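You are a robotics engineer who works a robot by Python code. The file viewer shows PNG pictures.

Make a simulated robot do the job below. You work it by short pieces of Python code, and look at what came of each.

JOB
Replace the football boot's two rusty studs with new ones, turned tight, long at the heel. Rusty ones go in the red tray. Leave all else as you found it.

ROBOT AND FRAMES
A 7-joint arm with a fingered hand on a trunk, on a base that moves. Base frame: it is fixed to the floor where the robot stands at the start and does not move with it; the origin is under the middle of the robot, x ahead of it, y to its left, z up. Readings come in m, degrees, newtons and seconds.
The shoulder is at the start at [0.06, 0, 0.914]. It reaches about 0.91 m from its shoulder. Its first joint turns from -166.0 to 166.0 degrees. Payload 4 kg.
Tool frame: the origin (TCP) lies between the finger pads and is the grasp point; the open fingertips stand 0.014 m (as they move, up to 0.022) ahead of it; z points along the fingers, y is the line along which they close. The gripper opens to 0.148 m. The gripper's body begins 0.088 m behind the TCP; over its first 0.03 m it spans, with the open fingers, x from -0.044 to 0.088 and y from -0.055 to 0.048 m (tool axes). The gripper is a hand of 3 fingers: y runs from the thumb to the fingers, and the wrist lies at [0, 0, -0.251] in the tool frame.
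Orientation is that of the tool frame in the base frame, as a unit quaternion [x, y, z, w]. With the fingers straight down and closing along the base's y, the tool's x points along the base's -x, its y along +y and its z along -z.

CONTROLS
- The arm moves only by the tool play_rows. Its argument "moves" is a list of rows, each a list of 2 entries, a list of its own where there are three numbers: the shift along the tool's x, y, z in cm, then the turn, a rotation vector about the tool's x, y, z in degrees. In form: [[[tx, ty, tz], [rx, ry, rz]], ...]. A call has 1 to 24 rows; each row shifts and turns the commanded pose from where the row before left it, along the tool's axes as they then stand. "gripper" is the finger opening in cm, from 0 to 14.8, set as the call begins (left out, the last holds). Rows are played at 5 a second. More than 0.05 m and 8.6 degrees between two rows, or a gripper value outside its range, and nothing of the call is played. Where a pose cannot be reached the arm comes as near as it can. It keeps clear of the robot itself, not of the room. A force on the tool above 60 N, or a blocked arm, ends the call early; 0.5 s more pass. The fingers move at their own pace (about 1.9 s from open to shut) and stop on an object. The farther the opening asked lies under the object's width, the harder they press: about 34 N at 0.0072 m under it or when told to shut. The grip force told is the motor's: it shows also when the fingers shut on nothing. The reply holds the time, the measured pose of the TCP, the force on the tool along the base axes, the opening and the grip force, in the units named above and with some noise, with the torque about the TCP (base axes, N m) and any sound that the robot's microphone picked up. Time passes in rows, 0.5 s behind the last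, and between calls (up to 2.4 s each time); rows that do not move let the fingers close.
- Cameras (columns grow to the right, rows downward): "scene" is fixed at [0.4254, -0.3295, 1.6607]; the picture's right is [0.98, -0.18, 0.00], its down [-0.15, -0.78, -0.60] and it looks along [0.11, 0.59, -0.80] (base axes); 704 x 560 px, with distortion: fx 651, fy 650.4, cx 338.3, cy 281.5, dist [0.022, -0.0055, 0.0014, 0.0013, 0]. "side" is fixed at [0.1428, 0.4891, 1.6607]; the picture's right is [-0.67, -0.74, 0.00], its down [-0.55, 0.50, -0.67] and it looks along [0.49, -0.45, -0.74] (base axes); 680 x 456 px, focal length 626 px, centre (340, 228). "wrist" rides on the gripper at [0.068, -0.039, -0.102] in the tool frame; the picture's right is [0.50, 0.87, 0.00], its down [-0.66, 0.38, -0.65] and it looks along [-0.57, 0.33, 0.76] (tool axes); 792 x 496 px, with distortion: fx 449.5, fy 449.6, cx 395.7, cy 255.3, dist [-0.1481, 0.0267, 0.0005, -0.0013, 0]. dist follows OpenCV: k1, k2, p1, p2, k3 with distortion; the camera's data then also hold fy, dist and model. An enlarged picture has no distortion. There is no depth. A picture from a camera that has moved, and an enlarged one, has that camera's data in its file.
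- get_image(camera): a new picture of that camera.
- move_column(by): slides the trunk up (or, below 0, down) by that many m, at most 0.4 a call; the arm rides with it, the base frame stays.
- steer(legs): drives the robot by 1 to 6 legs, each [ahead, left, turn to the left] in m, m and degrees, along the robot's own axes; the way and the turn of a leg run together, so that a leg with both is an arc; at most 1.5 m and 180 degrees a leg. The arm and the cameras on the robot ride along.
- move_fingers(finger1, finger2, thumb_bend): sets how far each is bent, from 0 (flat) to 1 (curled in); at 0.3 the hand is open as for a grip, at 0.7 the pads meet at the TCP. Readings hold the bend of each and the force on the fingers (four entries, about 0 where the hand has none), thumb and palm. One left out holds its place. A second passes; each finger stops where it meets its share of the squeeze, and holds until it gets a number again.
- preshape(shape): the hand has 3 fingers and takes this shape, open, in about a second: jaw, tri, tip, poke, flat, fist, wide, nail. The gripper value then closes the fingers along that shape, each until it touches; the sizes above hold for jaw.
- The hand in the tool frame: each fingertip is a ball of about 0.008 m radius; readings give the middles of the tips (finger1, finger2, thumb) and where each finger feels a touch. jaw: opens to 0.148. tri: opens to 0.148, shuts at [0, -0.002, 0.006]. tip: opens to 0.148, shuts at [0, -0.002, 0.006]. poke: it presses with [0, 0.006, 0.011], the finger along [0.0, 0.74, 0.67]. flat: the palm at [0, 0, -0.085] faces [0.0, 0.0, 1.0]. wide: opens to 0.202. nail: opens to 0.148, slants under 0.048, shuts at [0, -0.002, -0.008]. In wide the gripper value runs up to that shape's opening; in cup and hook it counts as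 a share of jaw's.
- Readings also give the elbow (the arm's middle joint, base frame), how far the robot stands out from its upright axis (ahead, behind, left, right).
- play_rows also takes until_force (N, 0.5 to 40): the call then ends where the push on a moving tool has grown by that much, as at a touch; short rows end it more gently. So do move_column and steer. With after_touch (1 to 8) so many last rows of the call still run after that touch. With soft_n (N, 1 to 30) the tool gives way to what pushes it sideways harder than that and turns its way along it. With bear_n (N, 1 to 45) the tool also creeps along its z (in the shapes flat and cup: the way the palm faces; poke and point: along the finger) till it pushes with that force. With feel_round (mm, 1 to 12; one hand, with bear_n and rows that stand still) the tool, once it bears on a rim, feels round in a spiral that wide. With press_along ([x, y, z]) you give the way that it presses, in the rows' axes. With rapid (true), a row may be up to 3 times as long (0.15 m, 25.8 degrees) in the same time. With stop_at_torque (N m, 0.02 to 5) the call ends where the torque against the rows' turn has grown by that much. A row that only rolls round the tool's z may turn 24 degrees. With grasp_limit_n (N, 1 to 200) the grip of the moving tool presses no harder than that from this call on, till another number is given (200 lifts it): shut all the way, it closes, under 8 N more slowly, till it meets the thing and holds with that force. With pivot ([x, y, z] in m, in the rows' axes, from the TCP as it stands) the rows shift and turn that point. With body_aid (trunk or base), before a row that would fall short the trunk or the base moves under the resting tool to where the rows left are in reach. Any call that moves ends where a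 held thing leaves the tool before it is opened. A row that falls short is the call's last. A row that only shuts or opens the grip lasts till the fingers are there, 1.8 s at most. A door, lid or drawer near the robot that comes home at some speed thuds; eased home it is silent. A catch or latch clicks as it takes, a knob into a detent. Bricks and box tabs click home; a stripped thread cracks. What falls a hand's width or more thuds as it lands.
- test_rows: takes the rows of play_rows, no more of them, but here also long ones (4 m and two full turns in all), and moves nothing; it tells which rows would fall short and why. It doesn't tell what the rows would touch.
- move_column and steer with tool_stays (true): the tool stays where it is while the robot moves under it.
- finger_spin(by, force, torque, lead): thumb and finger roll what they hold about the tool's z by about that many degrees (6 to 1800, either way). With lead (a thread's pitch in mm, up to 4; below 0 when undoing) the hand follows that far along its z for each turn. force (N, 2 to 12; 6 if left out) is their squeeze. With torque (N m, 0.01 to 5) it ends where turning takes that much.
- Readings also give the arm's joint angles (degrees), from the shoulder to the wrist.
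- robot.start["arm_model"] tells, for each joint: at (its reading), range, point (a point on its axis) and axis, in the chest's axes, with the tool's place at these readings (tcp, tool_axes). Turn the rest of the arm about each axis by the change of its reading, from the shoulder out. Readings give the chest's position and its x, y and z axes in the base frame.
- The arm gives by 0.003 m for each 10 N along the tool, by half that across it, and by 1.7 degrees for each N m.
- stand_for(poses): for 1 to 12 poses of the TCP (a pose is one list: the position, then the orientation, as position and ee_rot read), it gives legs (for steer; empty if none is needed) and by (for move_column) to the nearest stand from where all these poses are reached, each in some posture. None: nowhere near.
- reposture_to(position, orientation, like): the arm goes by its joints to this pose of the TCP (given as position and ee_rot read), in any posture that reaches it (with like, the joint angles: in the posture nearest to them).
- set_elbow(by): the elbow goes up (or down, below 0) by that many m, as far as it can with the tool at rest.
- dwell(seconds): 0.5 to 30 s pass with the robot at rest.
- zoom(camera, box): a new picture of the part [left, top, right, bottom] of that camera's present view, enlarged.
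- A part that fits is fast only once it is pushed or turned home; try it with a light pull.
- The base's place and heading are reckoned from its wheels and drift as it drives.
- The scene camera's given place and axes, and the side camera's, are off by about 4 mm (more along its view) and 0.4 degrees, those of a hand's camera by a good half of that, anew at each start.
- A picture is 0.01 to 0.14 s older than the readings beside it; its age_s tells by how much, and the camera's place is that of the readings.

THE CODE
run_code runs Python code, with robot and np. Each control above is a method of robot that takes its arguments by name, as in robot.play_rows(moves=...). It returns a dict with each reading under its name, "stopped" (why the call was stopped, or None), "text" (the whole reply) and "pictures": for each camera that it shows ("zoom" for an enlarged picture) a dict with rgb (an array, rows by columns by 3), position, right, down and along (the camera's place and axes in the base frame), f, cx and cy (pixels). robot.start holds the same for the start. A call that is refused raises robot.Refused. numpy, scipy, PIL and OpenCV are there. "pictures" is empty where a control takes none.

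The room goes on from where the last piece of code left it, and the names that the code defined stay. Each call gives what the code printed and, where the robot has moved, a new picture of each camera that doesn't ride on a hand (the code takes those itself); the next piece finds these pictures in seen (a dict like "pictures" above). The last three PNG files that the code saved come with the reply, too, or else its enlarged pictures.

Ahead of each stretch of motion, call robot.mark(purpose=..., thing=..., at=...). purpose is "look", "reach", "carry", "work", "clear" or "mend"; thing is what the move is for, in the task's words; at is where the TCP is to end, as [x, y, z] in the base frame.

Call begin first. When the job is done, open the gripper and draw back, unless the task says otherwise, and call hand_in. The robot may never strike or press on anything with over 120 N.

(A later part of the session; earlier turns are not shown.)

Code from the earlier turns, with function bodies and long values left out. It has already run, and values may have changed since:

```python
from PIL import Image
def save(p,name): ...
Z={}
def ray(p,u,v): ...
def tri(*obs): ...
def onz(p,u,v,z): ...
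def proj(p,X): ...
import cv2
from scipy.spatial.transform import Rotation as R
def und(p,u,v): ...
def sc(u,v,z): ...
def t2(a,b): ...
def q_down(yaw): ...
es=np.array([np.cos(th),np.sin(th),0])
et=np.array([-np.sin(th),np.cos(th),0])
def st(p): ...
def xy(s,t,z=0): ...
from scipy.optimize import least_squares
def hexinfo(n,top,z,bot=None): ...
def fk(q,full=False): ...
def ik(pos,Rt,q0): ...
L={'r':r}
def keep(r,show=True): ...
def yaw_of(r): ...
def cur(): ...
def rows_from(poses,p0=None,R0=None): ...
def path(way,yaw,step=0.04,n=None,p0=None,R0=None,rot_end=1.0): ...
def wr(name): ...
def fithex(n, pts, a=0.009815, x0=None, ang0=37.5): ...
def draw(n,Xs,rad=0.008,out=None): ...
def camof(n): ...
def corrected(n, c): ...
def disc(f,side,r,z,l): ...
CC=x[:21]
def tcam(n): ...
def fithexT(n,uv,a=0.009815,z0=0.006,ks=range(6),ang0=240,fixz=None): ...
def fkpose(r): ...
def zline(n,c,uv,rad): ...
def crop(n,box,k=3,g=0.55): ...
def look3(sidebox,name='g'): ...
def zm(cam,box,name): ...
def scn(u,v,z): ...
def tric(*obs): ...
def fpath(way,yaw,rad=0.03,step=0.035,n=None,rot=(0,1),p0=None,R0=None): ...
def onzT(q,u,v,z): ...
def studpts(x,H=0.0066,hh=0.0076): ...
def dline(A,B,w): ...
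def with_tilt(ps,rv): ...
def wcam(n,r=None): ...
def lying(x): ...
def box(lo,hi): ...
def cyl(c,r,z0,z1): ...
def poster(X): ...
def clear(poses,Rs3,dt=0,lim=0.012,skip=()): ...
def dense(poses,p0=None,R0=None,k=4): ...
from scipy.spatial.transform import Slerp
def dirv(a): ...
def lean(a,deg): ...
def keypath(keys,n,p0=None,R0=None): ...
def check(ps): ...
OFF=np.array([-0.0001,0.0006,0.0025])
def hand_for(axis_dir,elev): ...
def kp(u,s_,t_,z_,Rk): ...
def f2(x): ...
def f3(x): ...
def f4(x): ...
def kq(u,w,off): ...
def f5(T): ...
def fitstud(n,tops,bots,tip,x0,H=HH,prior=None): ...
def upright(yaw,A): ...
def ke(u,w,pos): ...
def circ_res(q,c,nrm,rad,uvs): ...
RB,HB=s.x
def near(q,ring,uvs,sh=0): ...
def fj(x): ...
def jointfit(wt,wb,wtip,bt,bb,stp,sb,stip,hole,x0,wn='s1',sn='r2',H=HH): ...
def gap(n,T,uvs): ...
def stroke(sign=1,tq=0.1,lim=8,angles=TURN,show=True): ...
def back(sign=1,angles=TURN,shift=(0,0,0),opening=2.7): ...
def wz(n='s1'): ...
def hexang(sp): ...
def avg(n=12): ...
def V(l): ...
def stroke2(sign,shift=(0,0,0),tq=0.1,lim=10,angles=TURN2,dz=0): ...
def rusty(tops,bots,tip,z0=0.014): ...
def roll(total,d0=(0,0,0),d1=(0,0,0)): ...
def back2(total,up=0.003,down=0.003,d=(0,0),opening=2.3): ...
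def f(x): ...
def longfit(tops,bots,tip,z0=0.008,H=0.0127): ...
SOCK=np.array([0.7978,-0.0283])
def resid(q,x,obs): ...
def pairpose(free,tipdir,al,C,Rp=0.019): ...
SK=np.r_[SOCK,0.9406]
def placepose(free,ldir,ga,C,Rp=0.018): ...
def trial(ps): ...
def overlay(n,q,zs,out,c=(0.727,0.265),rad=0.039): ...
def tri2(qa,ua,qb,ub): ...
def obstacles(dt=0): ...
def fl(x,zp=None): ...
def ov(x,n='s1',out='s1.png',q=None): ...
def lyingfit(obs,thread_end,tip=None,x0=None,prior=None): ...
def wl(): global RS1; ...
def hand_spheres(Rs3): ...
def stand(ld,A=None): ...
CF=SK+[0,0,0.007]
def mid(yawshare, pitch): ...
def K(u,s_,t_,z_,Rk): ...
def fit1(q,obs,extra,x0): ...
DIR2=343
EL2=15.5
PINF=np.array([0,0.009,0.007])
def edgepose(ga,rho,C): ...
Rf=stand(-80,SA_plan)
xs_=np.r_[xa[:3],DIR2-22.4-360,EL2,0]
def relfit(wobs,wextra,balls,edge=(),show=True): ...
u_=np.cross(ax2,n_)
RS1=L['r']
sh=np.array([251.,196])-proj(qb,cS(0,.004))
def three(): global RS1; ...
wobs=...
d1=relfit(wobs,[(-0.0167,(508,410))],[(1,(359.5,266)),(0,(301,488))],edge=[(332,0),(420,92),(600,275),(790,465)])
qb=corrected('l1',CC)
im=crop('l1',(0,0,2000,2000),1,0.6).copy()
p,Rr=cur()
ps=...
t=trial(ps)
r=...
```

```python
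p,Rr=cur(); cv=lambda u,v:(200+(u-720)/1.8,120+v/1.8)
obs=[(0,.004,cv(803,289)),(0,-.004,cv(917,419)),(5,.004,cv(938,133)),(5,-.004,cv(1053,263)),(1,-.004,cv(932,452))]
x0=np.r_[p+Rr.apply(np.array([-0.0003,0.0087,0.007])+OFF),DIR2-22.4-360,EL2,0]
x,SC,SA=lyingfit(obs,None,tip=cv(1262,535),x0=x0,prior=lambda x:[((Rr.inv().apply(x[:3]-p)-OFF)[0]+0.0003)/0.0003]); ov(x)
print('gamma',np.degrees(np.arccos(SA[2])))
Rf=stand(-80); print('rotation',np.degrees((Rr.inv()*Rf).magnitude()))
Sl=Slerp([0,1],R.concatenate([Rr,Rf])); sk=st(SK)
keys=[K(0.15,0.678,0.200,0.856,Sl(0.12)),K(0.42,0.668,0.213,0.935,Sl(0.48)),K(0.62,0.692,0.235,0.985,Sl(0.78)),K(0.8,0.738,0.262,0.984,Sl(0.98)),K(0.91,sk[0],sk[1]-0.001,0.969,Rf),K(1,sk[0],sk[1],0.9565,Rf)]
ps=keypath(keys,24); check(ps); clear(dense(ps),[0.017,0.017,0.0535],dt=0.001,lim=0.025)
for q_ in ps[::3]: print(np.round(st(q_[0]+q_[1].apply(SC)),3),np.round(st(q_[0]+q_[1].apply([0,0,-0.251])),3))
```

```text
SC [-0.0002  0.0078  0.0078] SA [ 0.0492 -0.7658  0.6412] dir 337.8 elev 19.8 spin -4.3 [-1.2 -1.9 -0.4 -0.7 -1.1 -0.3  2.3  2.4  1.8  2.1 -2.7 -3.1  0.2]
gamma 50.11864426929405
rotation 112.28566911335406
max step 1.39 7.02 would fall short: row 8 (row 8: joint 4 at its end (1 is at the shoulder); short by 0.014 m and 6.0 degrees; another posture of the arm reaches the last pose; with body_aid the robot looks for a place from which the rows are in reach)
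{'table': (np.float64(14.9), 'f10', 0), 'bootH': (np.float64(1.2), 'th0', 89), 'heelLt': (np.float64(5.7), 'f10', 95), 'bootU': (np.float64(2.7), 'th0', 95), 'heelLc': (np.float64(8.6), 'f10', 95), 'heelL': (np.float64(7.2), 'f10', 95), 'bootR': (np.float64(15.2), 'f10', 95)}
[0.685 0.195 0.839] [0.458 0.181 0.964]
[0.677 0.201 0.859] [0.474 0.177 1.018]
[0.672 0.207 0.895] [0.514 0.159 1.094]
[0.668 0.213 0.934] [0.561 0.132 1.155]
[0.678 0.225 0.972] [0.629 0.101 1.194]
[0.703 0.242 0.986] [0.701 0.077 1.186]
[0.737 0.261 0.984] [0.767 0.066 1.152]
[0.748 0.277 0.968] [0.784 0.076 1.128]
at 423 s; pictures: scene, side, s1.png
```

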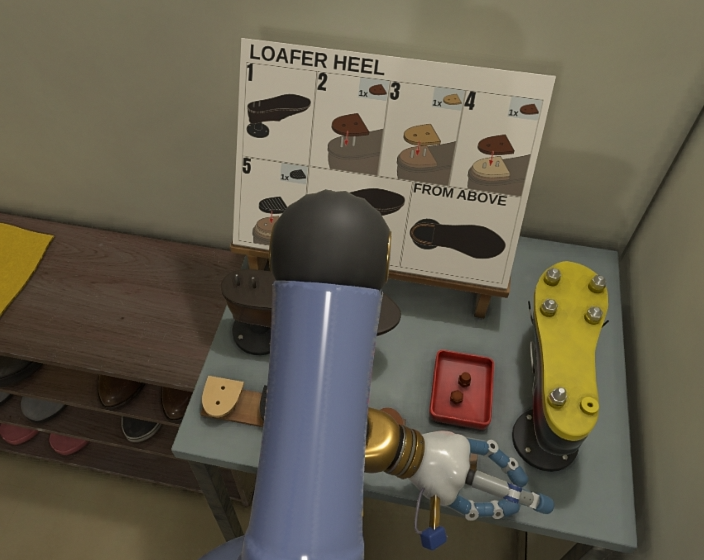

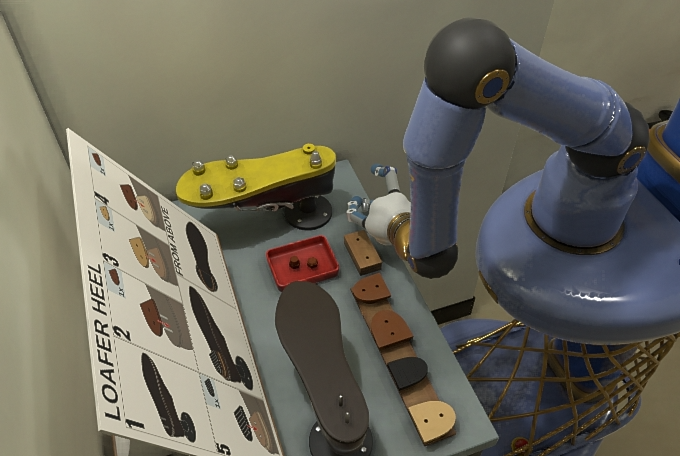

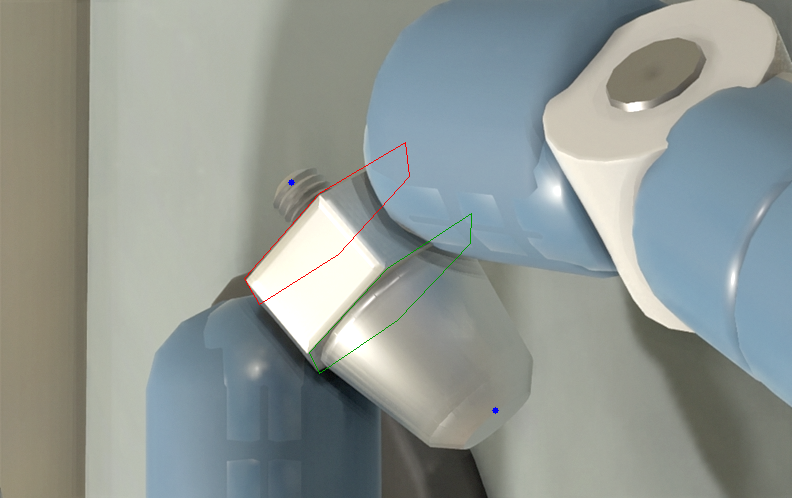

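```python
zm('scene',[525,375,615,465],'u3'); qa3=corrected('u3',CC)
im=np.asarray(Z['u3']['rgb']); hsv=cv2.cvtColor(im,cv2.COLOR_RGB2HSV); m=((hsv[...,0]>20)&(hsv[...,0]<35)&(hsv[...,1]>150)&(hsv[...,2]>70)).astype(np.uint8)
cn=max(cv2.findContours(m,cv2.RETR_EXTERNAL,cv2.CHAIN_APPROX_NONE)[0],key=len)[:,0]
ov_=crop('u3',(0,0,2000,2000),1,0.6).copy()
for a in (-60,-70,-80,-90,-100):
    pts=[proj(qa3,SK*[1,1,0]+[0,0,0.9325]+dirv(a)*d_) for d_ in (0.02,0.025,0.03,0.035,0.04)]
    for q_ in pts: cv2.circle(ov_,tuple(int(v) for v in q_),2,(255,0,0),-1)
cv2.circle(ov_,tuple(int(v) for v in proj(qa3,SK)),3,(0,0,255),-1)
Image.fromarray(ov_).save('u3.png')
```

```text
at 423 s; pictures: u3.png
```

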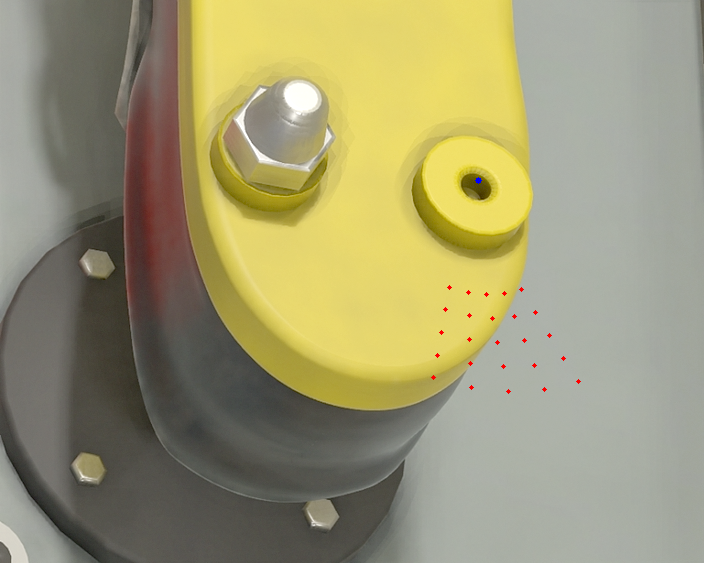

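```python
_ob6=obstacles
def obstacles(dt=0):
    o=_ob6(dt); o['bootH']=cyl((0.727,0.2715),0.0335,0.92,0.934); o['bootU']=cyl((0.727,0.2715),0.0315,0.852,0.92); o['bootR']=box([0.692,0.272,0.862],[0.761,0.40,0.933]); return o
LD=-74
p,Rr=cur(); Rf=stand(LD); Rm=lean(200,10)*R.from_quat(q_down(315+67.6-360))
S1=Slerp([0,1],R.concatenate([Rr,Rm])); S2=Slerp([0,1],R.concatenate([Rm,Rf]))
print(np.degrees((Rr.inv()*Rm).magnitude()),np.degrees((Rm.inv()*Rf).magnitude()))
o_=st(dirv(LD))
keys=[K(0.14,0.672,0.203,0.856,S1(0.33)),K(0.39,0.652,0.214,0.925,Rm),K(0.58,0.682,0.232,0.982,S2(0.45)),K(0.77,0.738,0.255,0.986,S2(0.92)),K(0.89,sk[0]+o_[0]*0.009,sk[1]+o_[1]*0.009,0.969,Rf),K(1,sk[0]+o_[0]*0.001,sk[1]+o_[1]*0.001,0.9565,Rf)]
ps=keypath(keys,24); check(ps); clear(dense(ps),[0.017,0.017,0.0535],dt=0.001,lim=0.025)
clear([(CF-Rf.apply(SC),Rf)],[0.017,0.017,0.0535],dt=0.001,lim=0.025)
for q_ in ps[::3]+ps[-1:]: print(np.round(st(q_[0]+q_[1].apply(SC)),3),np.round(st(q_[0]+q_[1].apply([0,0,-0.251])),3))
```

```text
60.02829278296732 57.93079306601957
max step 1.71 6.7 every row is in reach
{'table': (np.float64(15.4), 'f10', 0), 'bootH': (np.float64(8.7), 'th0', 95), 'wall': (np.float64(14.8), 'palm', 87), 'heelLt': (np.float64(8.5), 'f10', 95), 'bootU': (np.float64(8.1), 'th0', 95), 'heelL': (np.float64(8.3), 'f10', 95), 'heelLc': (np.float64(10.4), 'f10', 95), 'bootR': (np.float64(15.2), 'f10', 95)}
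{'bootR': (np.float64(6.3), 'f10', 0), 'wall': (np.float64(16.9), 'palm', 0), 'heelL': (np.float64(3.5), 'f10', 0), 'bootH': (np.float64(5.3), 'f10', 0), 'heelLc': (np.float64(6.3), 'f10', 0), 'heelLt': (np.float64(6.3), 'f10', 0), 'bootU': (np.float64(7.3), 'th0', 0)}
[0.683 0.196 0.84 ] [0.462 0.188 0.975]
[0.669 0.204 0.861] [0.498 0.2   1.055]
[0.657 0.211 0.895] [0.557 0.2   1.134]
[0.653 0.215 0.934] [0.625 0.183 1.189]
[0.674 0.228 0.977] [0.683 0.14  1.221]
[0.708 0.243 0.984] [0.746 0.1   1.196]
[0.742 0.257 0.985] [0.796 0.071 1.156]
[0.75  0.271 0.966] [0.807 0.075 1.126]
[0.749 0.277 0.956] [0.805 0.081 1.116]
at 423 s; pictures: scene, side
```

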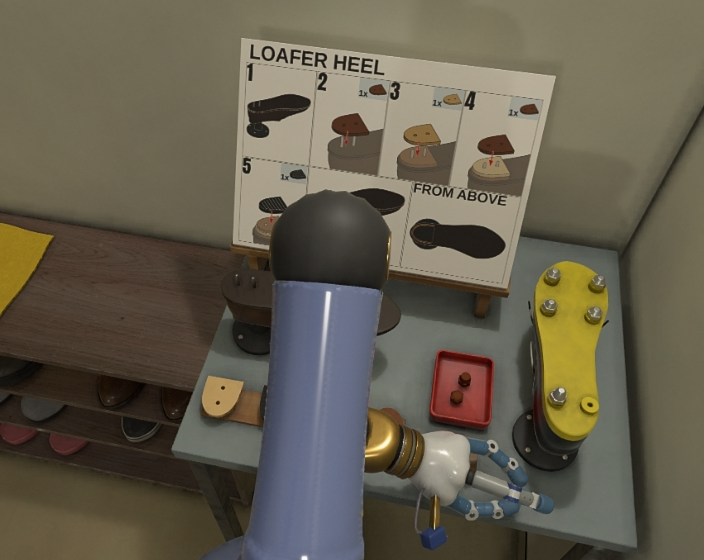

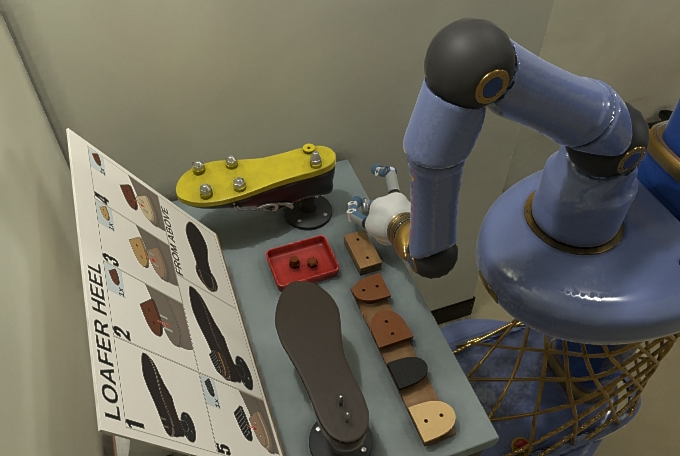

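```python
LD=-76; Rf=stand(LD); S2=Slerp([0,1],R.concatenate([Rm,Rf])); o_=st(dirv(LD))
keys=[K(0.14,0.672,0.203,0.856,S1(0.33)),K(0.39,0.652,0.216,0.925,Rm),K(0.58,0.682,0.236,0.983,S2(0.45)),K(0.77,0.736,0.259,0.985,S2(0.9)),K(0.89,sk[0]+o_[0]*0.007,sk[1]+o_[1]*0.007,0.969,Rf),K(1,sk[0]+o_[0]*0.0005,sk[1]+o_[1]*0.0005,0.9565,Rf)]
ps=keypath(keys,24); clear(dense(ps),[0.017,0.017,0.0535],dt=0.001,lim=0.025); t=trial(ps); print(t[:30],max(np.linalg.norm(r_[1]) for r_ in rows_from(ps)))
def heelpics():
    global RS1
    zm('wrist',[350,140,510,290],'s1'); Image.fromarray(crop('s1',(0,0,2000,2000),1,0.8)).save('s1.png'); RS1=L['r']
    zm('scene',[565,375,615,420],'u3'); Image.fromarray(crop('u3',(0,0,2000,2000),1,0.7)).save('u3.png')
    zm('side',[288,126,332,160],'r2'); Image.fromarray(crop('r2',(0,0,2000,2000),1,0.7)).save('r2.png')
if t.startswith('every'):
    robot.mark(purpose='carry',thing='long new stud',at=[float(v) for v in CF-Rf.apply(SC)])
    r=keep(robot.play_rows(moves=rows_from(ps))); print(st(np.array(r['position'])),r['bend'],r['fingertips'],r['finger forces'],r['joint angles'])
    print('orientation error',np.degrees((Rf.inv()*cur()[1]).as_rotvec()),'pos err',st(cur()[0]-ps[-1][0]))
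    heelpics()
```

```text
{'table': (np.float64(15.4), 'f10', 0), 'bootH': (np.float64(7.7), 'th0', 94), 'heelLt': (np.float64(7.4), 'f10', 95), 'bootU': (np.float64(7.0), 'th0', 95), 'heelL': (np.float64(7.8), 'f10', 95), 'heelLc': (np.float64(9.7), 'f10', 95), 'wall': (np.float64(21.9), 'palm', 87), 'bootR': (np.float64(15.2), 'f10', 95)}
every row is in reach
fingerti 6.703159360764693
t 427.9 pos [0.7966, -0.0397, 0.9549] yaw -1.6 F [0.2, -0.3, -0.8] T [-0.01, 0.01, 0.04] w 0.0499 g 3.9 stop None
    {'touch': [[0.0076, 0.0081, 0.0065], [-0.0092, 0.0086, 0.0074], None], "joints allow a turn about the tool's z of": [310.0, -30.0]}
[0.7516 0.2669 0.9549] [0.65, 0.65, 0.45] [[0.0129, 0.009, 0.0065], [-0.0142, 0.0078, 0.0065], [-0.0002, -0.0535, 0.0064]] [3.7, 3.6, 0.0, 0.0, 0.0, 0.0] [63.9, 21.5, 2.3, 126.2, 75.9, 48.6, -141.1]
orientation error [ 0.3597 -0.3507 -0.2232] pos err [ 0.0002  0.0001 -0.0006]
at 428 s; pictures: scene, side, s1.png, u3.png, r2.png
```

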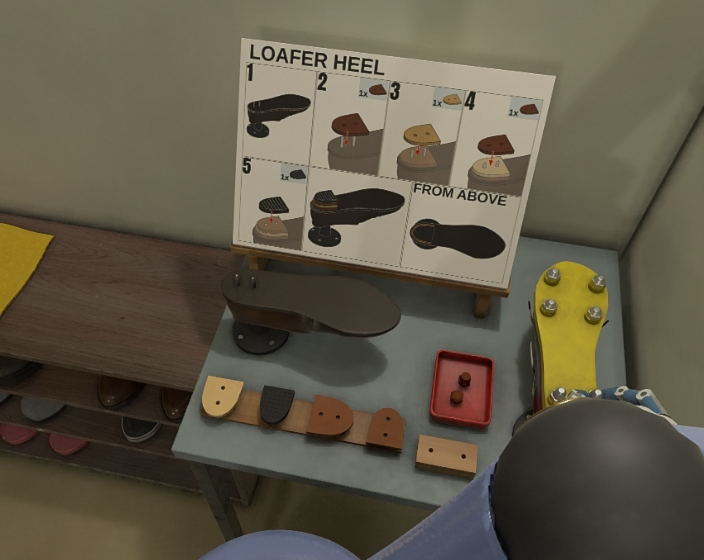

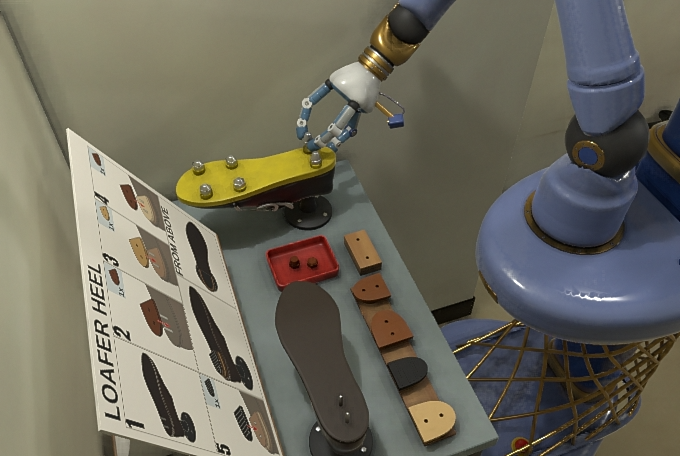

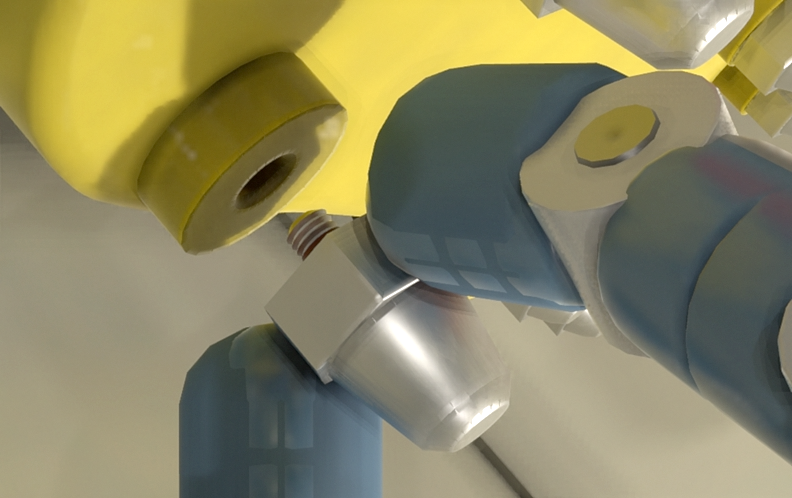

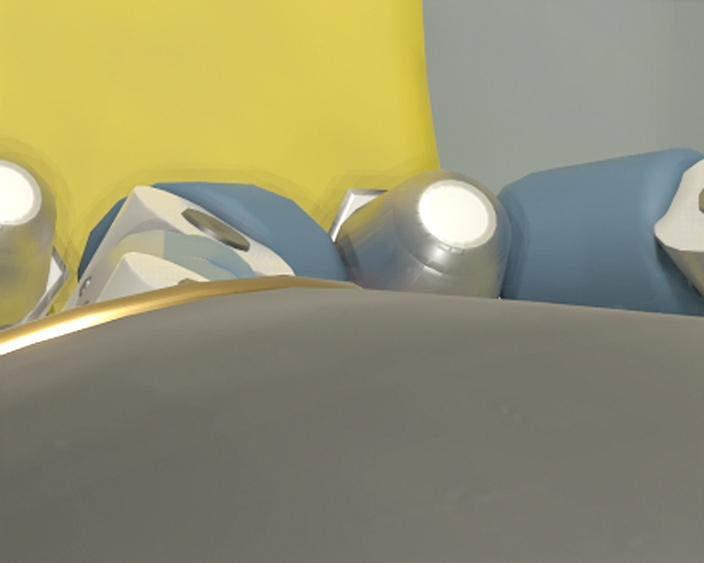

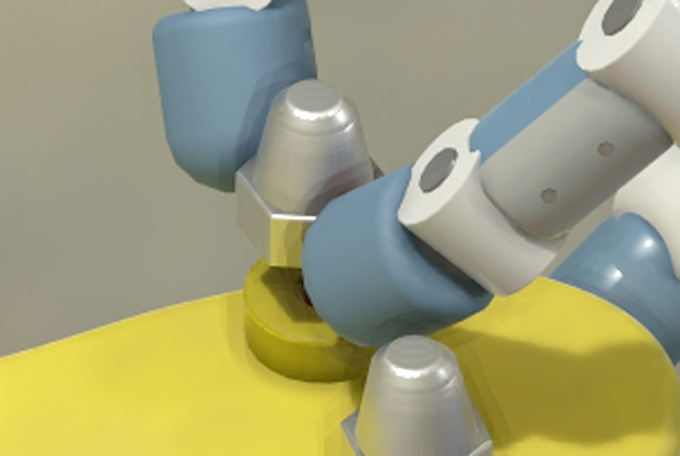

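```python
HOLE_scene=onz(qa3,476,185,0.9406)   # from the earlier, free view
def sockfit(wobs,wextra,whole,wboss,sobs,sextra,cextra,x0,whoriz=0.3):
    p,Rr=cur(); qw=wcam('s1',RS1); qs=corrected('r2',CC); qc=corrected('u3',CC)
    shs=np.array([324,288.])-proj(qs,SK); shc=proj(qc,HOLE_scene)-proj(qc,SK)
    def pts(x):
        Rs=R.from_rotvec([x[3],x[4],0])*R.from_euler('z',x[5],degrees=True); C=SK+x[:3]
        return (lambda k,d: C+Rs.apply([0.00975*np.cos(k*np.pi/3),0.00975*np.sin(k*np.pi/3),-d])),(lambda d: C+Rs.apply([0,0,-d]))
    def f(x):
        c,a=pts(x); D=x[6:9]; o=[]
        o+=[(proj(qw,c(k,d)+D)-uv)/2.5 for k,d,uv in wobs]+[(proj(qw,a(d)+D)-uv)/4 for d,uv in wextra]
        if whole is not None: o.append((proj(qw,SK+D)-whole)/2)
        if wboss: o.append(np.array(circ_res(qw,SK+D,np.array([0,0,1.]),RB,wboss))/8)
        o+=[min([(proj(qs,c(k,d))+shs-uv)/2.5 for k in range(6)],key=np.linalg.norm) for d,uv in sobs]+[(proj(qs,a(d))+shs-uv)/2.5 for d,uv in sextra]
        o+=[(proj(qc,a(d))+shc-uv)/3 for d,uv in cextra]
        o.append((D-Rr.apply(OFF))/0.003)
        return np.concatenate(o)
    s=min([least_squares(f,x0+np.r_[0,0,0,0,0,k,0,0,0],x_scale=[.001]*3+[.02,.02,3]+[.001]*3) for k in range(0,360,60)],key=lambda s:s.cost); x=s.x
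    c,a=pts(x); print(np.round(s.fun,1)); axd=(a(0.009)-a(0))/0.009
    print('centre-socket',np.round(st(a(0)-SK)*1000,2),'end-socket',np.round(st(a(0.009)-SK)*1000,2),'top leans (s,t) deg',np.round(np.degrees(-st(axd)[:2]),1),'corner table angle',(x[5]+22.4)%60,'D-OFF',np.round(st(x[6:9]-Rr.apply(OFF))*1000,1))
    return x,a(0.009)-SK,axd
wobs=[(0,.004,(265,307)),(0,-.004,(317,368)),(-1,.004,(327,233)),(-1,-.004,(384,297)),(1,-.004,(325,383))]
xk,E,axd=sockfit(wobs,[(-0.0167,(479,426)),(0.009,(306,227))],(266,180),[(346,108),(186,250),(268,138),(262,228)],[(-.004,(272,215)),(-.004,(236,172)),(.004,(272,266)),(.004,(238,222))],[(-0.0167,(313,97))],[(-0.0167,(457,213))],np.r_[0,0,0.016,0,0,-100,0,0,0])
```

```text
[-0.2 -0.9 -0.  -0.1  0.5  0.3 -0.2  0.4  0.9  1.8 -1.1 -1.   0.1 -0.3
  0.7  0.8  0.1  0.1 -1.1  0.8 -0.4  0.6  0.4  0.4  0.1 -0.3  0.2 -0.1
 -0.6  0.1 -0.   0.6  0.4  0.3 -0.1]
centre-socket [ 0.29  0.7  14.81] end-socket [0.23 0.92 5.81] top leans (s,t) deg [ 0.4 -1.4] corner table angle 8.5658011625844 D-OFF [ 0.8  1.3 -0.3]
at 428 s; pictures: none, as the robot has not moved
```

```python
p,Rr=cur(); h=-E*[1,1,0]
way=[p+h*0.7+[0,0,-0.002],p+h+[0,0,-0.004],p+h+[0,0,-0.0056],p+h+[0,0,-0.007],p+h+[0,0,-0.0082],p+h+[0,0,-0.0092]]
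r=keep(robot.play_rows(moves=rows_from([(w,Rr) for w in way]),until_force=1.5)); print(st(np.array(r['position'])-p),r['fingertips'],r['finger forces'])
heelpics()
```

```text
t 429.6 pos [0.7957, -0.0398, 0.9467] yaw -1.6 F [0.5, 0.0, 0.8] T [0.0, 0.02, 0.02] w 0.05 g 4.1 stop stopped in row 6: the force on the tool changed by as much as was asked; the commanded pose now lies on the row's line, as far along as the tool got
    {'touch': [[0.0081, 0.0091, 0.0066], [-0.0085, 0.0075, 0.0067], None], "joints allow a turn about the tool's z of": [310.0, -30.0], 'stopped in row 6': "the force on the tool changed by as much as was asked; the commanded pose now lies on the row's line, as far along as the tool got"}
[-0.0008 -0.0004 -0.0082] [[0.0127, 0.0097, 0.0066], [-0.0142, 0.0078, 0.0065], [-0.0002, -0.0535, 0.0064]] [3.9, 4.1, 0.1, 0.1, 0.0, 0.1]
at 430 s; pictures: scene, side, s1.png, u3.png, r2.png
```

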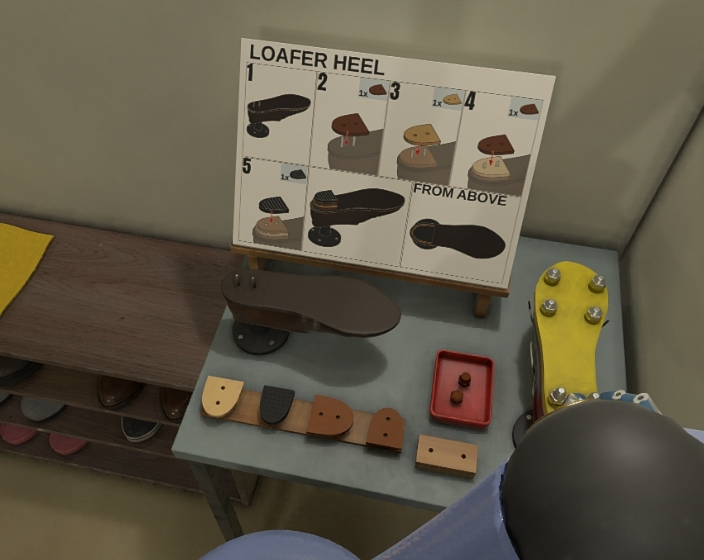

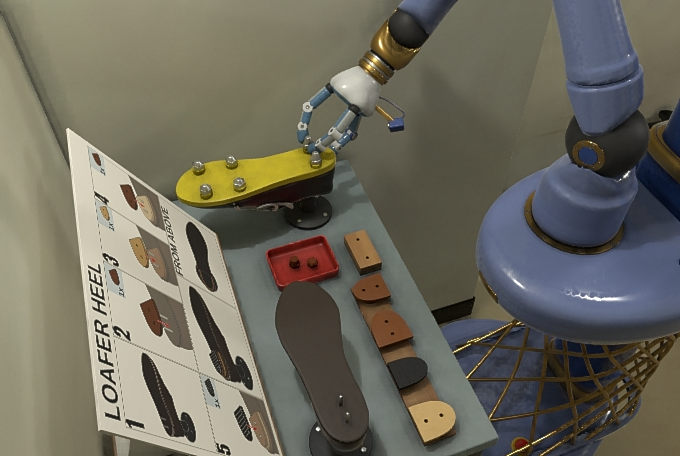

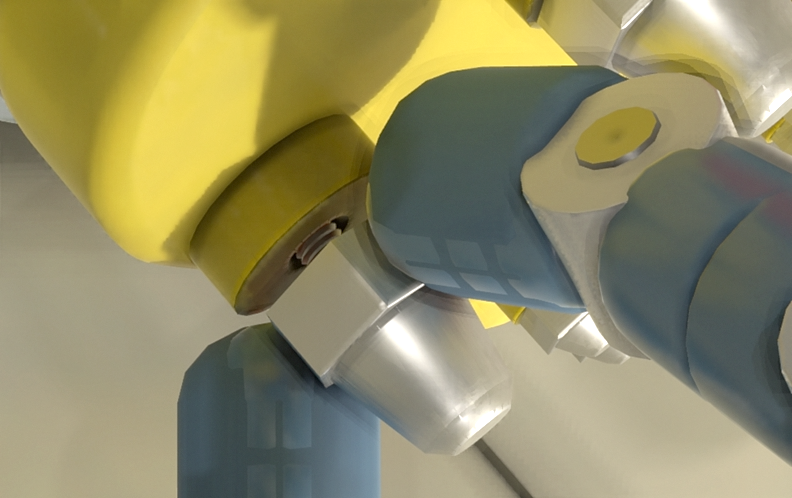

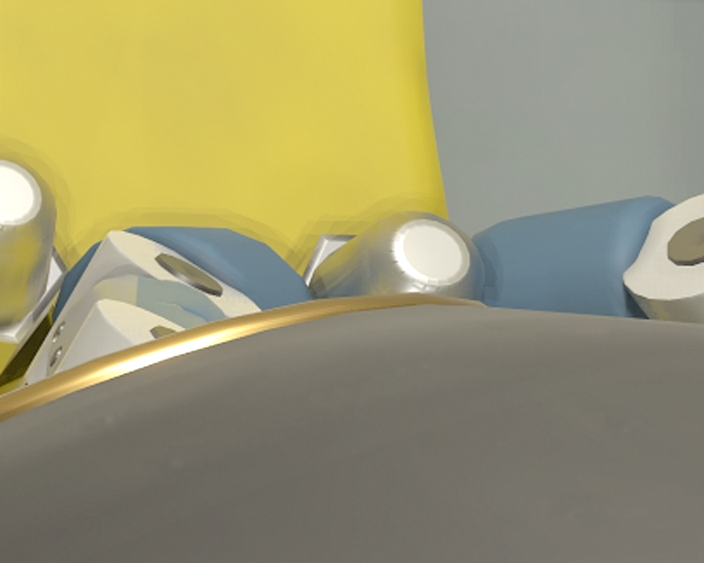

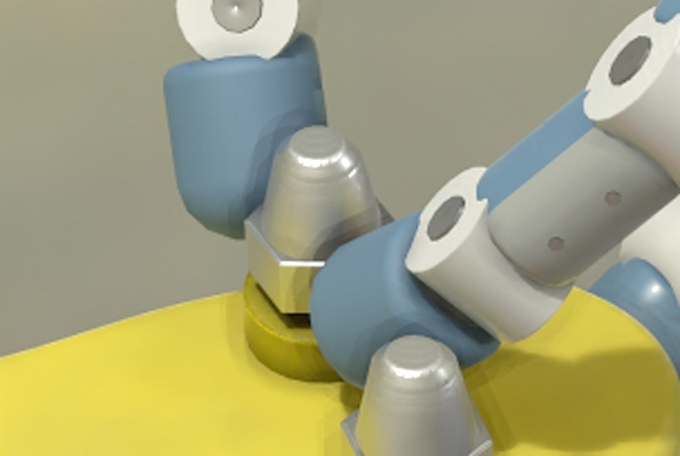

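```python
wobs=[(0,.004,(266,312)),(0,-.004,(320,374)),(-1,.004,(330,240)),(-1,-.004,(388,305)),(1,-.004,(327,387))]
xk,E,axd=sockfit(wobs,[(-0.0167,(483,430))],(319,243),[(238,314),(290,232),(340,190)],[(-.004,(280,261)),(-.004,(245,220)),(.004,(280,313)),(.004,(247,268))],[(-0.0167,(319,142))],[(-0.0167,(431,252))],xk)
```

```text
[ 0.4 -0.7 -0.   0.1  0.6  0.1 -0.3  0.2  0.9  1.8 -1.4 -0.5  0.3  0.1
  0.2 -1.  -0.4 -0.4  0.8 -0.1  0.2  0.6 -0.7  0.2  0.2 -1.   0.7 -0.1
  1.3  0.2  0.3 -0.1]
centre-socket [0.06 0.02 7.18] end-socket [-0.07  0.06 -1.82] top leans (s,t) deg [ 0.8 -0.3] corner table angle 8.941629494032945 D-OFF [ 0.2  1.1 -0.2]
at 430 s; pictures: none, as the robot has not moved
```

```python
_ob7=obstacles; NEWTOP=0.9518
def obstacles(dt=0):
    o=_ob7(dt); c=st(SK); o['newH']=cyl(c,0.0085,NEWTOP-0.008,NEWTOP); o['newC']=cyl(c,0.0068,NEWTOP,NEWTOP+0.006); o['newT']=cyl(c,0.005,NEWTOP+0.006,NEWTOP+0.0127); return o
p,Rr=cur(); c0=p+Rr.apply(SC); Ru=R.from_quat(q_down(-43.5)); Sl=Slerp([0,1],R.concatenate([Rr,Ru])); print(np.degrees((Rr.inv()*Ru).magnitude()),st(c0-SK))
def KK(u,w,off): Rk=Sl(w); return (u,c0+off-Rk.apply(SC),Rk)
UP=np.r_[c0[:2],c0[2]+0.004+0.0215]
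keys=[KK(0.2,0.08,np.array([0,0,0.007])+dirv(LD)*0.001),KK(0.45,0.36,np.array([0,0,0.017])+dirv(LD)*0.001),KK(0.72,0.72,np.array([0,0,0.022])-dirv(LD)*0.004),(1,UP,Ru)]
ps=keypath(keys,11); check(ps); RSx=[0.0213,0.024,0.0535]
clear([(p,Rr)],RSx,dt=0.001,lim=0.012); clear(dense(ps)[4:],RSx,dt=0.001,lim=0.012); clear(dense(ps)[12:],RSx,dt=0.001,lim=0.012)
```

```text
62.36106038120031 [-0.0005 -0.0008  0.007 ]
max step 0.51 7.56 every row is in reach
{'bootR': (np.float64(7.6), 'f10', 0), 'heelL': (np.float64(0.1), 'f10', 0), 'bootH': (np.float64(6.6), 'f10', 0), 'heelLc': (np.float64(2.7), 'f10', 0), 'heelLt': (np.float64(2.7), 'f10', 0), 'bootU': (np.float64(7.2), 'th0', 0), 'newH': (np.float64(1.7), 'f10', 0), 'newC': (np.float64(3.5), 'f20', 0), 'newT': (np.float64(6.0), 'f20', 0)}
{'bootR': (np.float64(11.6), 'f10', 0), 'heelL': (np.float64(2.3), 'f10', 0), 'bootH': (np.float64(8.4), 'th0', 6), 'heelLc': (np.float64(4.3), 'f10', 0), 'heelLt': (np.float64(2.7), 'f10', 1), 'bootU': (np.float64(8.4), 'th0', 0), 'newH': (np.float64(1.8), 'f10', 0), 'newC': (np.float64(3.2), 'f10', 5), 'newT': (np.float64(4.8), 'f10', 12)}
{'heelL': (np.float64(6.8), 'f10', 0), 'bootH': (np.float64(8.7), 'th0', 0), 'heelLc': (np.float64(7.6), 'f10', 0), 'heelLt': (np.float64(3.7), 'f10', 0), 'bootU': (np.float64(10.7), 'th0', 0), 'newH': (np.float64(5.2), 'f10', 0), 'newC': (np.float64(3.6), 'f10', 0), 'newT': (np.float64(4.8), 'f10', 4)}
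at 430 s; pictures: scene, side
```

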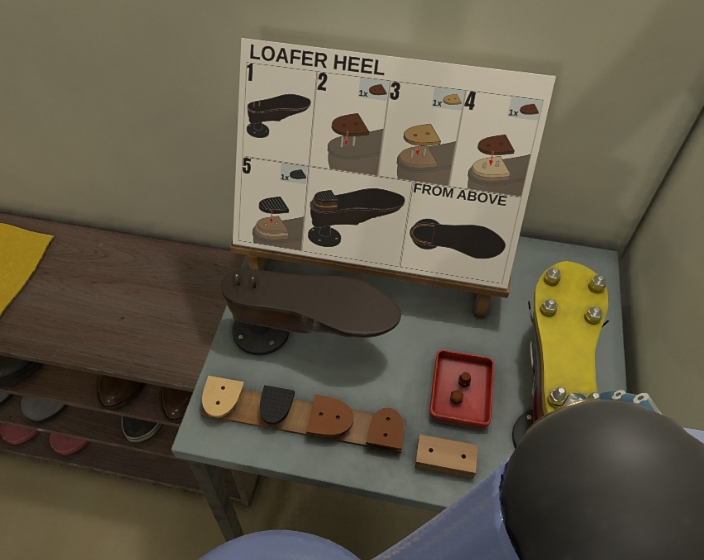

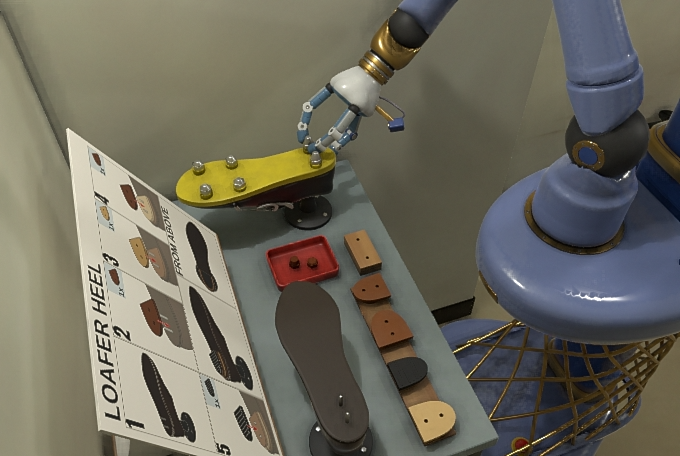

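```python
robot.mark(purpose='clear',thing='long new stud',at=[float(v) for v in UP])
r=keep(robot.move_fingers(finger1=0.628,finger2=0.613)); print(r['bend'],r['fingertips'],r['finger forces'])
heelpics()
```

```text
t 430.6 pos [0.7957, -0.0396, 0.9464] yaw -1.6 F [0.3, -0.5, -0.8] T [-0.01, 0.01, 0.01] w 0.0533 g 0.2 stop None
    {'mean force': [0.01, -0.24, 0.45]}
[0.62, 0.61, 0.45] [[0.0188, 0.0118, 0.0072], [-0.0204, 0.0121, 0.0066], [-0.0002, -0.0535, 0.0064]] [0.1, 0.0, 0.0, 0.0, 0.0, 0.1]
at 431 s; pictures: scene, side, s1.png, u3.png, r2.png
```

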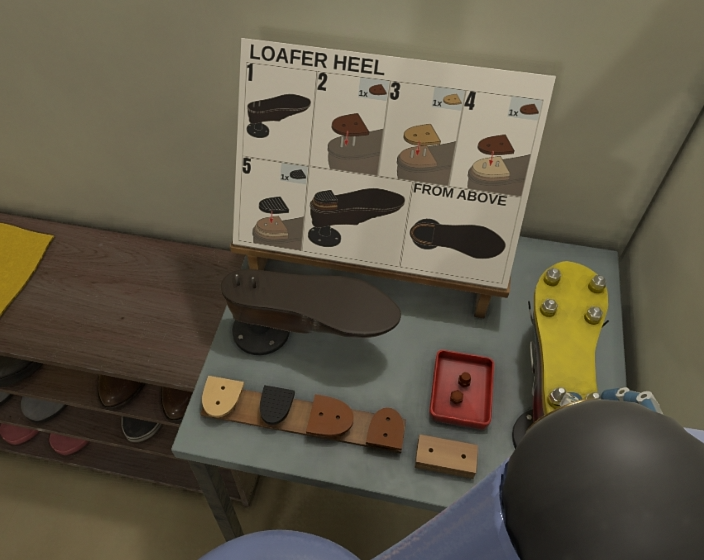

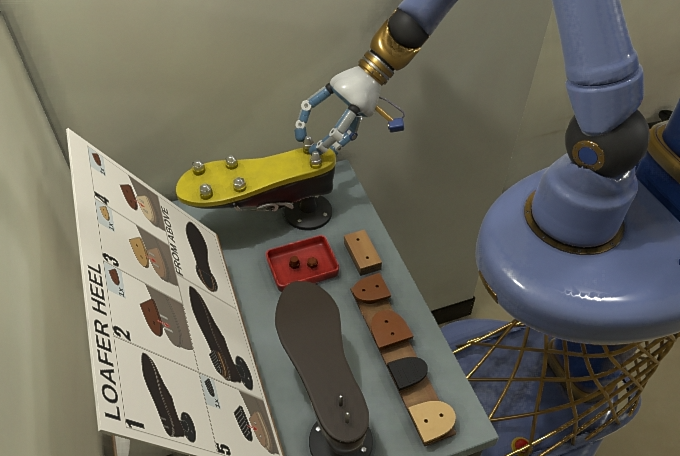

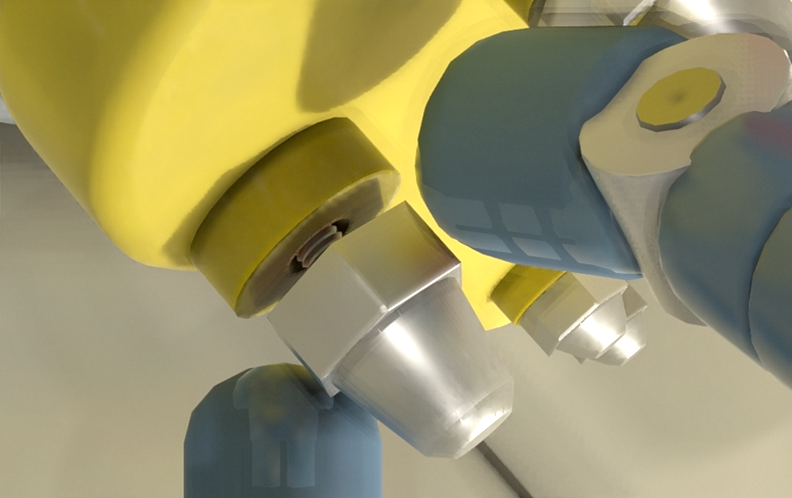

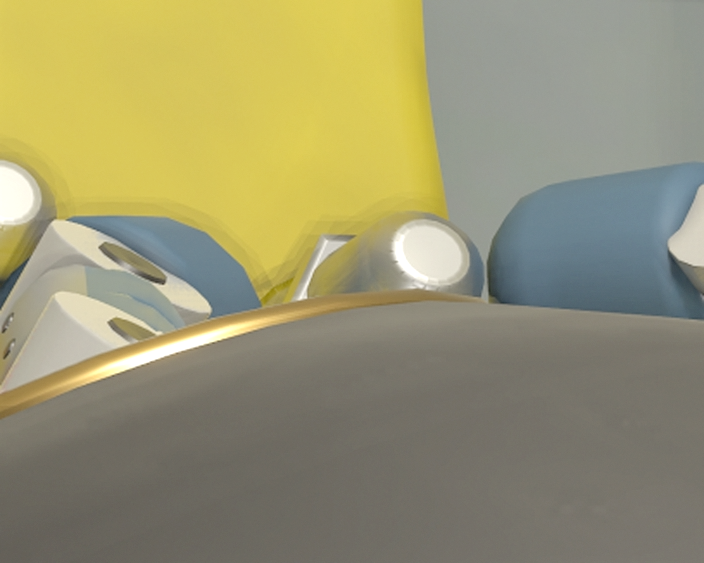

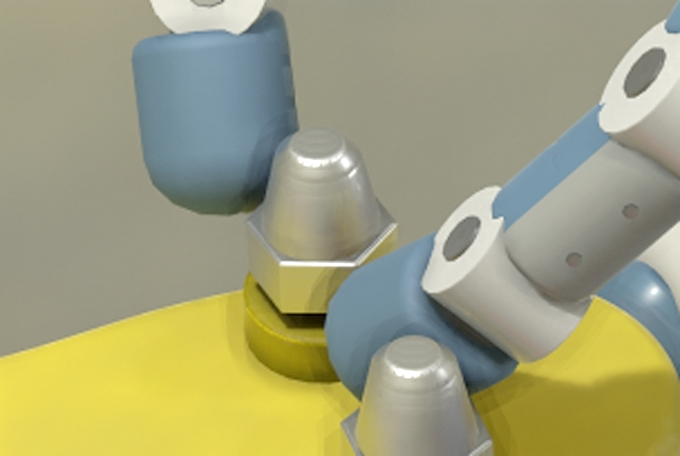

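```python
p,Rr=cur(); c0=p+Rr.apply(SC); Sl=Slerp([0,1],R.concatenate([Rr,Ru])); UP=np.r_[c0[:2],c0[2]+0.004+0.0215]
keys=[KK(0.2,0.08,np.array([0,0,0.0075])+dirv(LD)*0.001),KK(0.45,0.36,np.array([0,0,0.018])+dirv(LD)*0.001),KK(0.72,0.72,np.array([0,0,0.023])-dirv(LD)*0.004),(1,UP,Ru)]
ps=keypath(keys,12); t=trial(ps)
if t.startswith('every'):
    robot.mark(purpose='reach',thing='long new stud',at=[float(SOCK[0]),float(SOCK[1]),0.956])
    r=keep(robot.play_rows(moves=rows_from(ps))); print(r['fingertips'],r['finger forces'],r['joint angles'],r.get('heard'))
zm('wrist',[320,120,480,250],'s1'); Image.fromarray(crop('s1',(0,0,2000,2000),1,0.8)).save('s1.png'); RS1=L['r']; zm('side',[288,126,332,160],'r2')
```

```text
t 433.3 pos [0.7978, -0.0287, 0.9744] yaw -43.4 F [-0.1, 0.4, 0.8] T [-0.02, -0.01, -0.02] w 0.0532 g 0.1 stop None
    {"joints allow a turn about the tool's z of": [230.0, -200.0]}
[[0.0197, 0.011, 0.0065], [-0.0213, 0.0116, 0.0058], [-0.0002, -0.0535, 0.0064]] [0.0, 0.1, 0.1, 0.0, 0.1, 0.1] [24.5, 23.5, -15.6, 99.6, 7.7, 58.1, -21.7] None
at 433 s; pictures: scene, side, s1.png, r2.png
```

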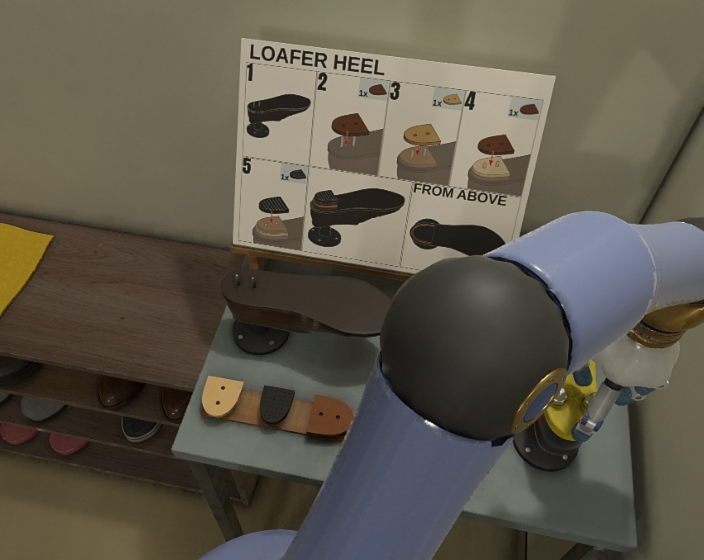

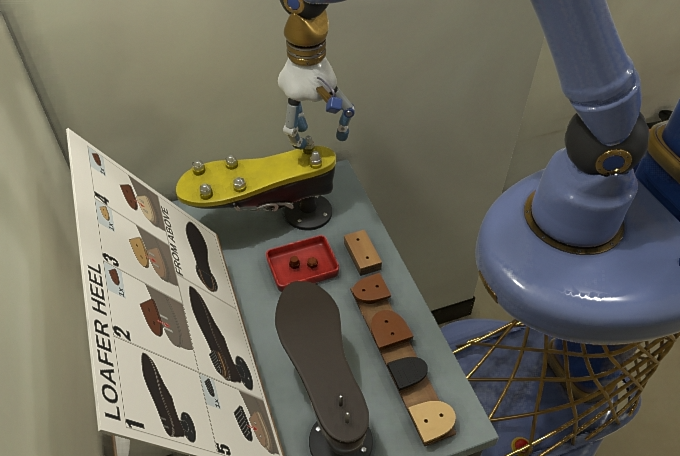

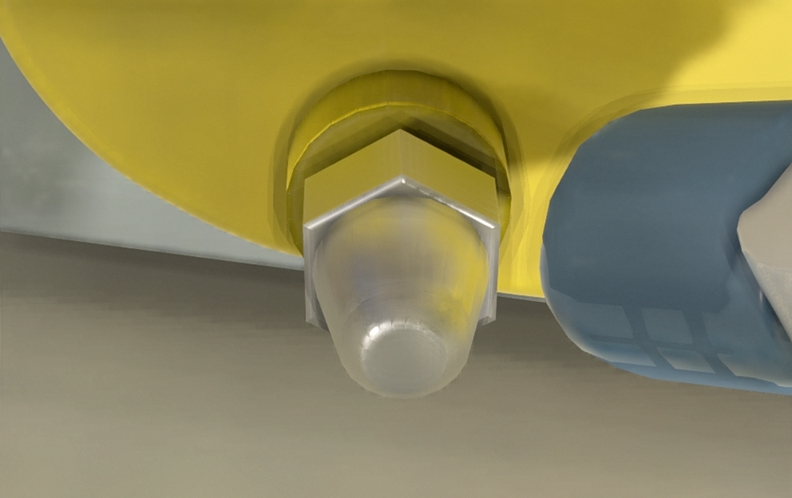

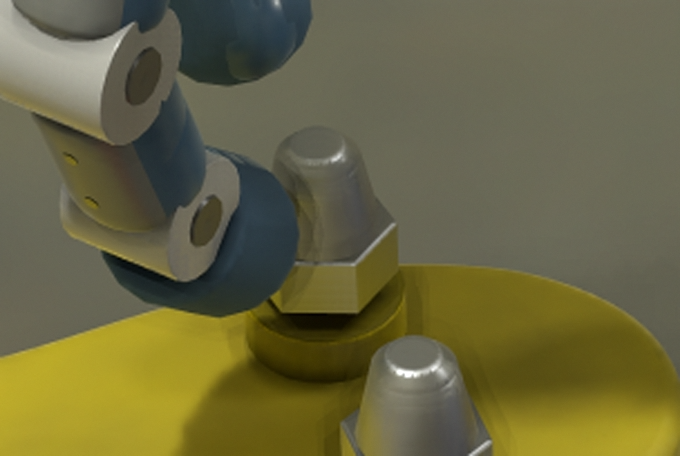

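```python
Tl,T,A=longfit([(403,177),(499,225),(495,320),(306,322),(305,227)],[(401,129),(496,177),(305,178)],(405,353),z0=0.024)
print('gap',gap('s1',Tl,[(398,102),(335,120),(460,118),(295,165),(503,160)]))
p,Rr=cur(); print(p+Rr.apply(Tl),Rr.inv().apply([0,0,-1]))
```

```text
upright fit T [0.0003 0.0005 0.0229] hexang 46.8 [-1.  -2.3  0.9 -0.4  0.5 -0.9  1.6 -2.  -1.2 -1.4  0.1  0.6 -0.8  1.5
  1.9  1.4 -1.8  3.4]
free fit T [0.0003 0.0004 0.0228] A [-0.0113 -0.008   0.9999] [-0.3 -2.7  1.2 -0.6  0.1 -0.7  1.  -1.6 -1.  -1.5 -0.3  0.7 -1.7  1.8
  0.9  1.7  0.   2.9]
gap (np.float64(0.003907310643080602), array([-0.1,  1. , -1.5,  1.5,  0.1]))
[ 0.7978 -0.0281  0.9515] [-0.0063  0.0004  1.    ]
at 433 s; pictures: none, as the robot has not moved
```

```python
rows=[[[0.02,0.03,0.15],[0,0,0]],[[0.01,0.02,0.3],[0,0,0]],[[0,0,0.42],[0,0,0]],[[0,0,0.45],[0,0,0]],[[0,0,0.35],[0,0,0]],[[0,0,0.2],[0,0,0]]]
r=keep(robot.play_rows(moves=rows,gripper=2.4,grasp_limit_n=8,until_force=2)); print(r['shape'],r['fingertips'],r['finger forces'])
wz('s1'); zm('side',[288,126,332,160],'r2')
```

```text
t 435.0 pos [0.7982, -0.0284, 0.955] yaw -43.3 F [-0.2, 0.2, -0.1] T [0.01, 0.0, -0.02] w 0.0237 g 0.0 stop None
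    {"joints allow a turn about the tool's z of": [230.0, -200.0]}
tip [[0.0155, 0.0078, 0.005], [-0.0141, 0.0078, 0.0048], [-0.0001, -0.0197, 0.0047]] [0.1, 0.0, 0.0, 0.1, 0.0, 0.0]
at 435 s; pictures: scene, side, s1.png, r2.png
```

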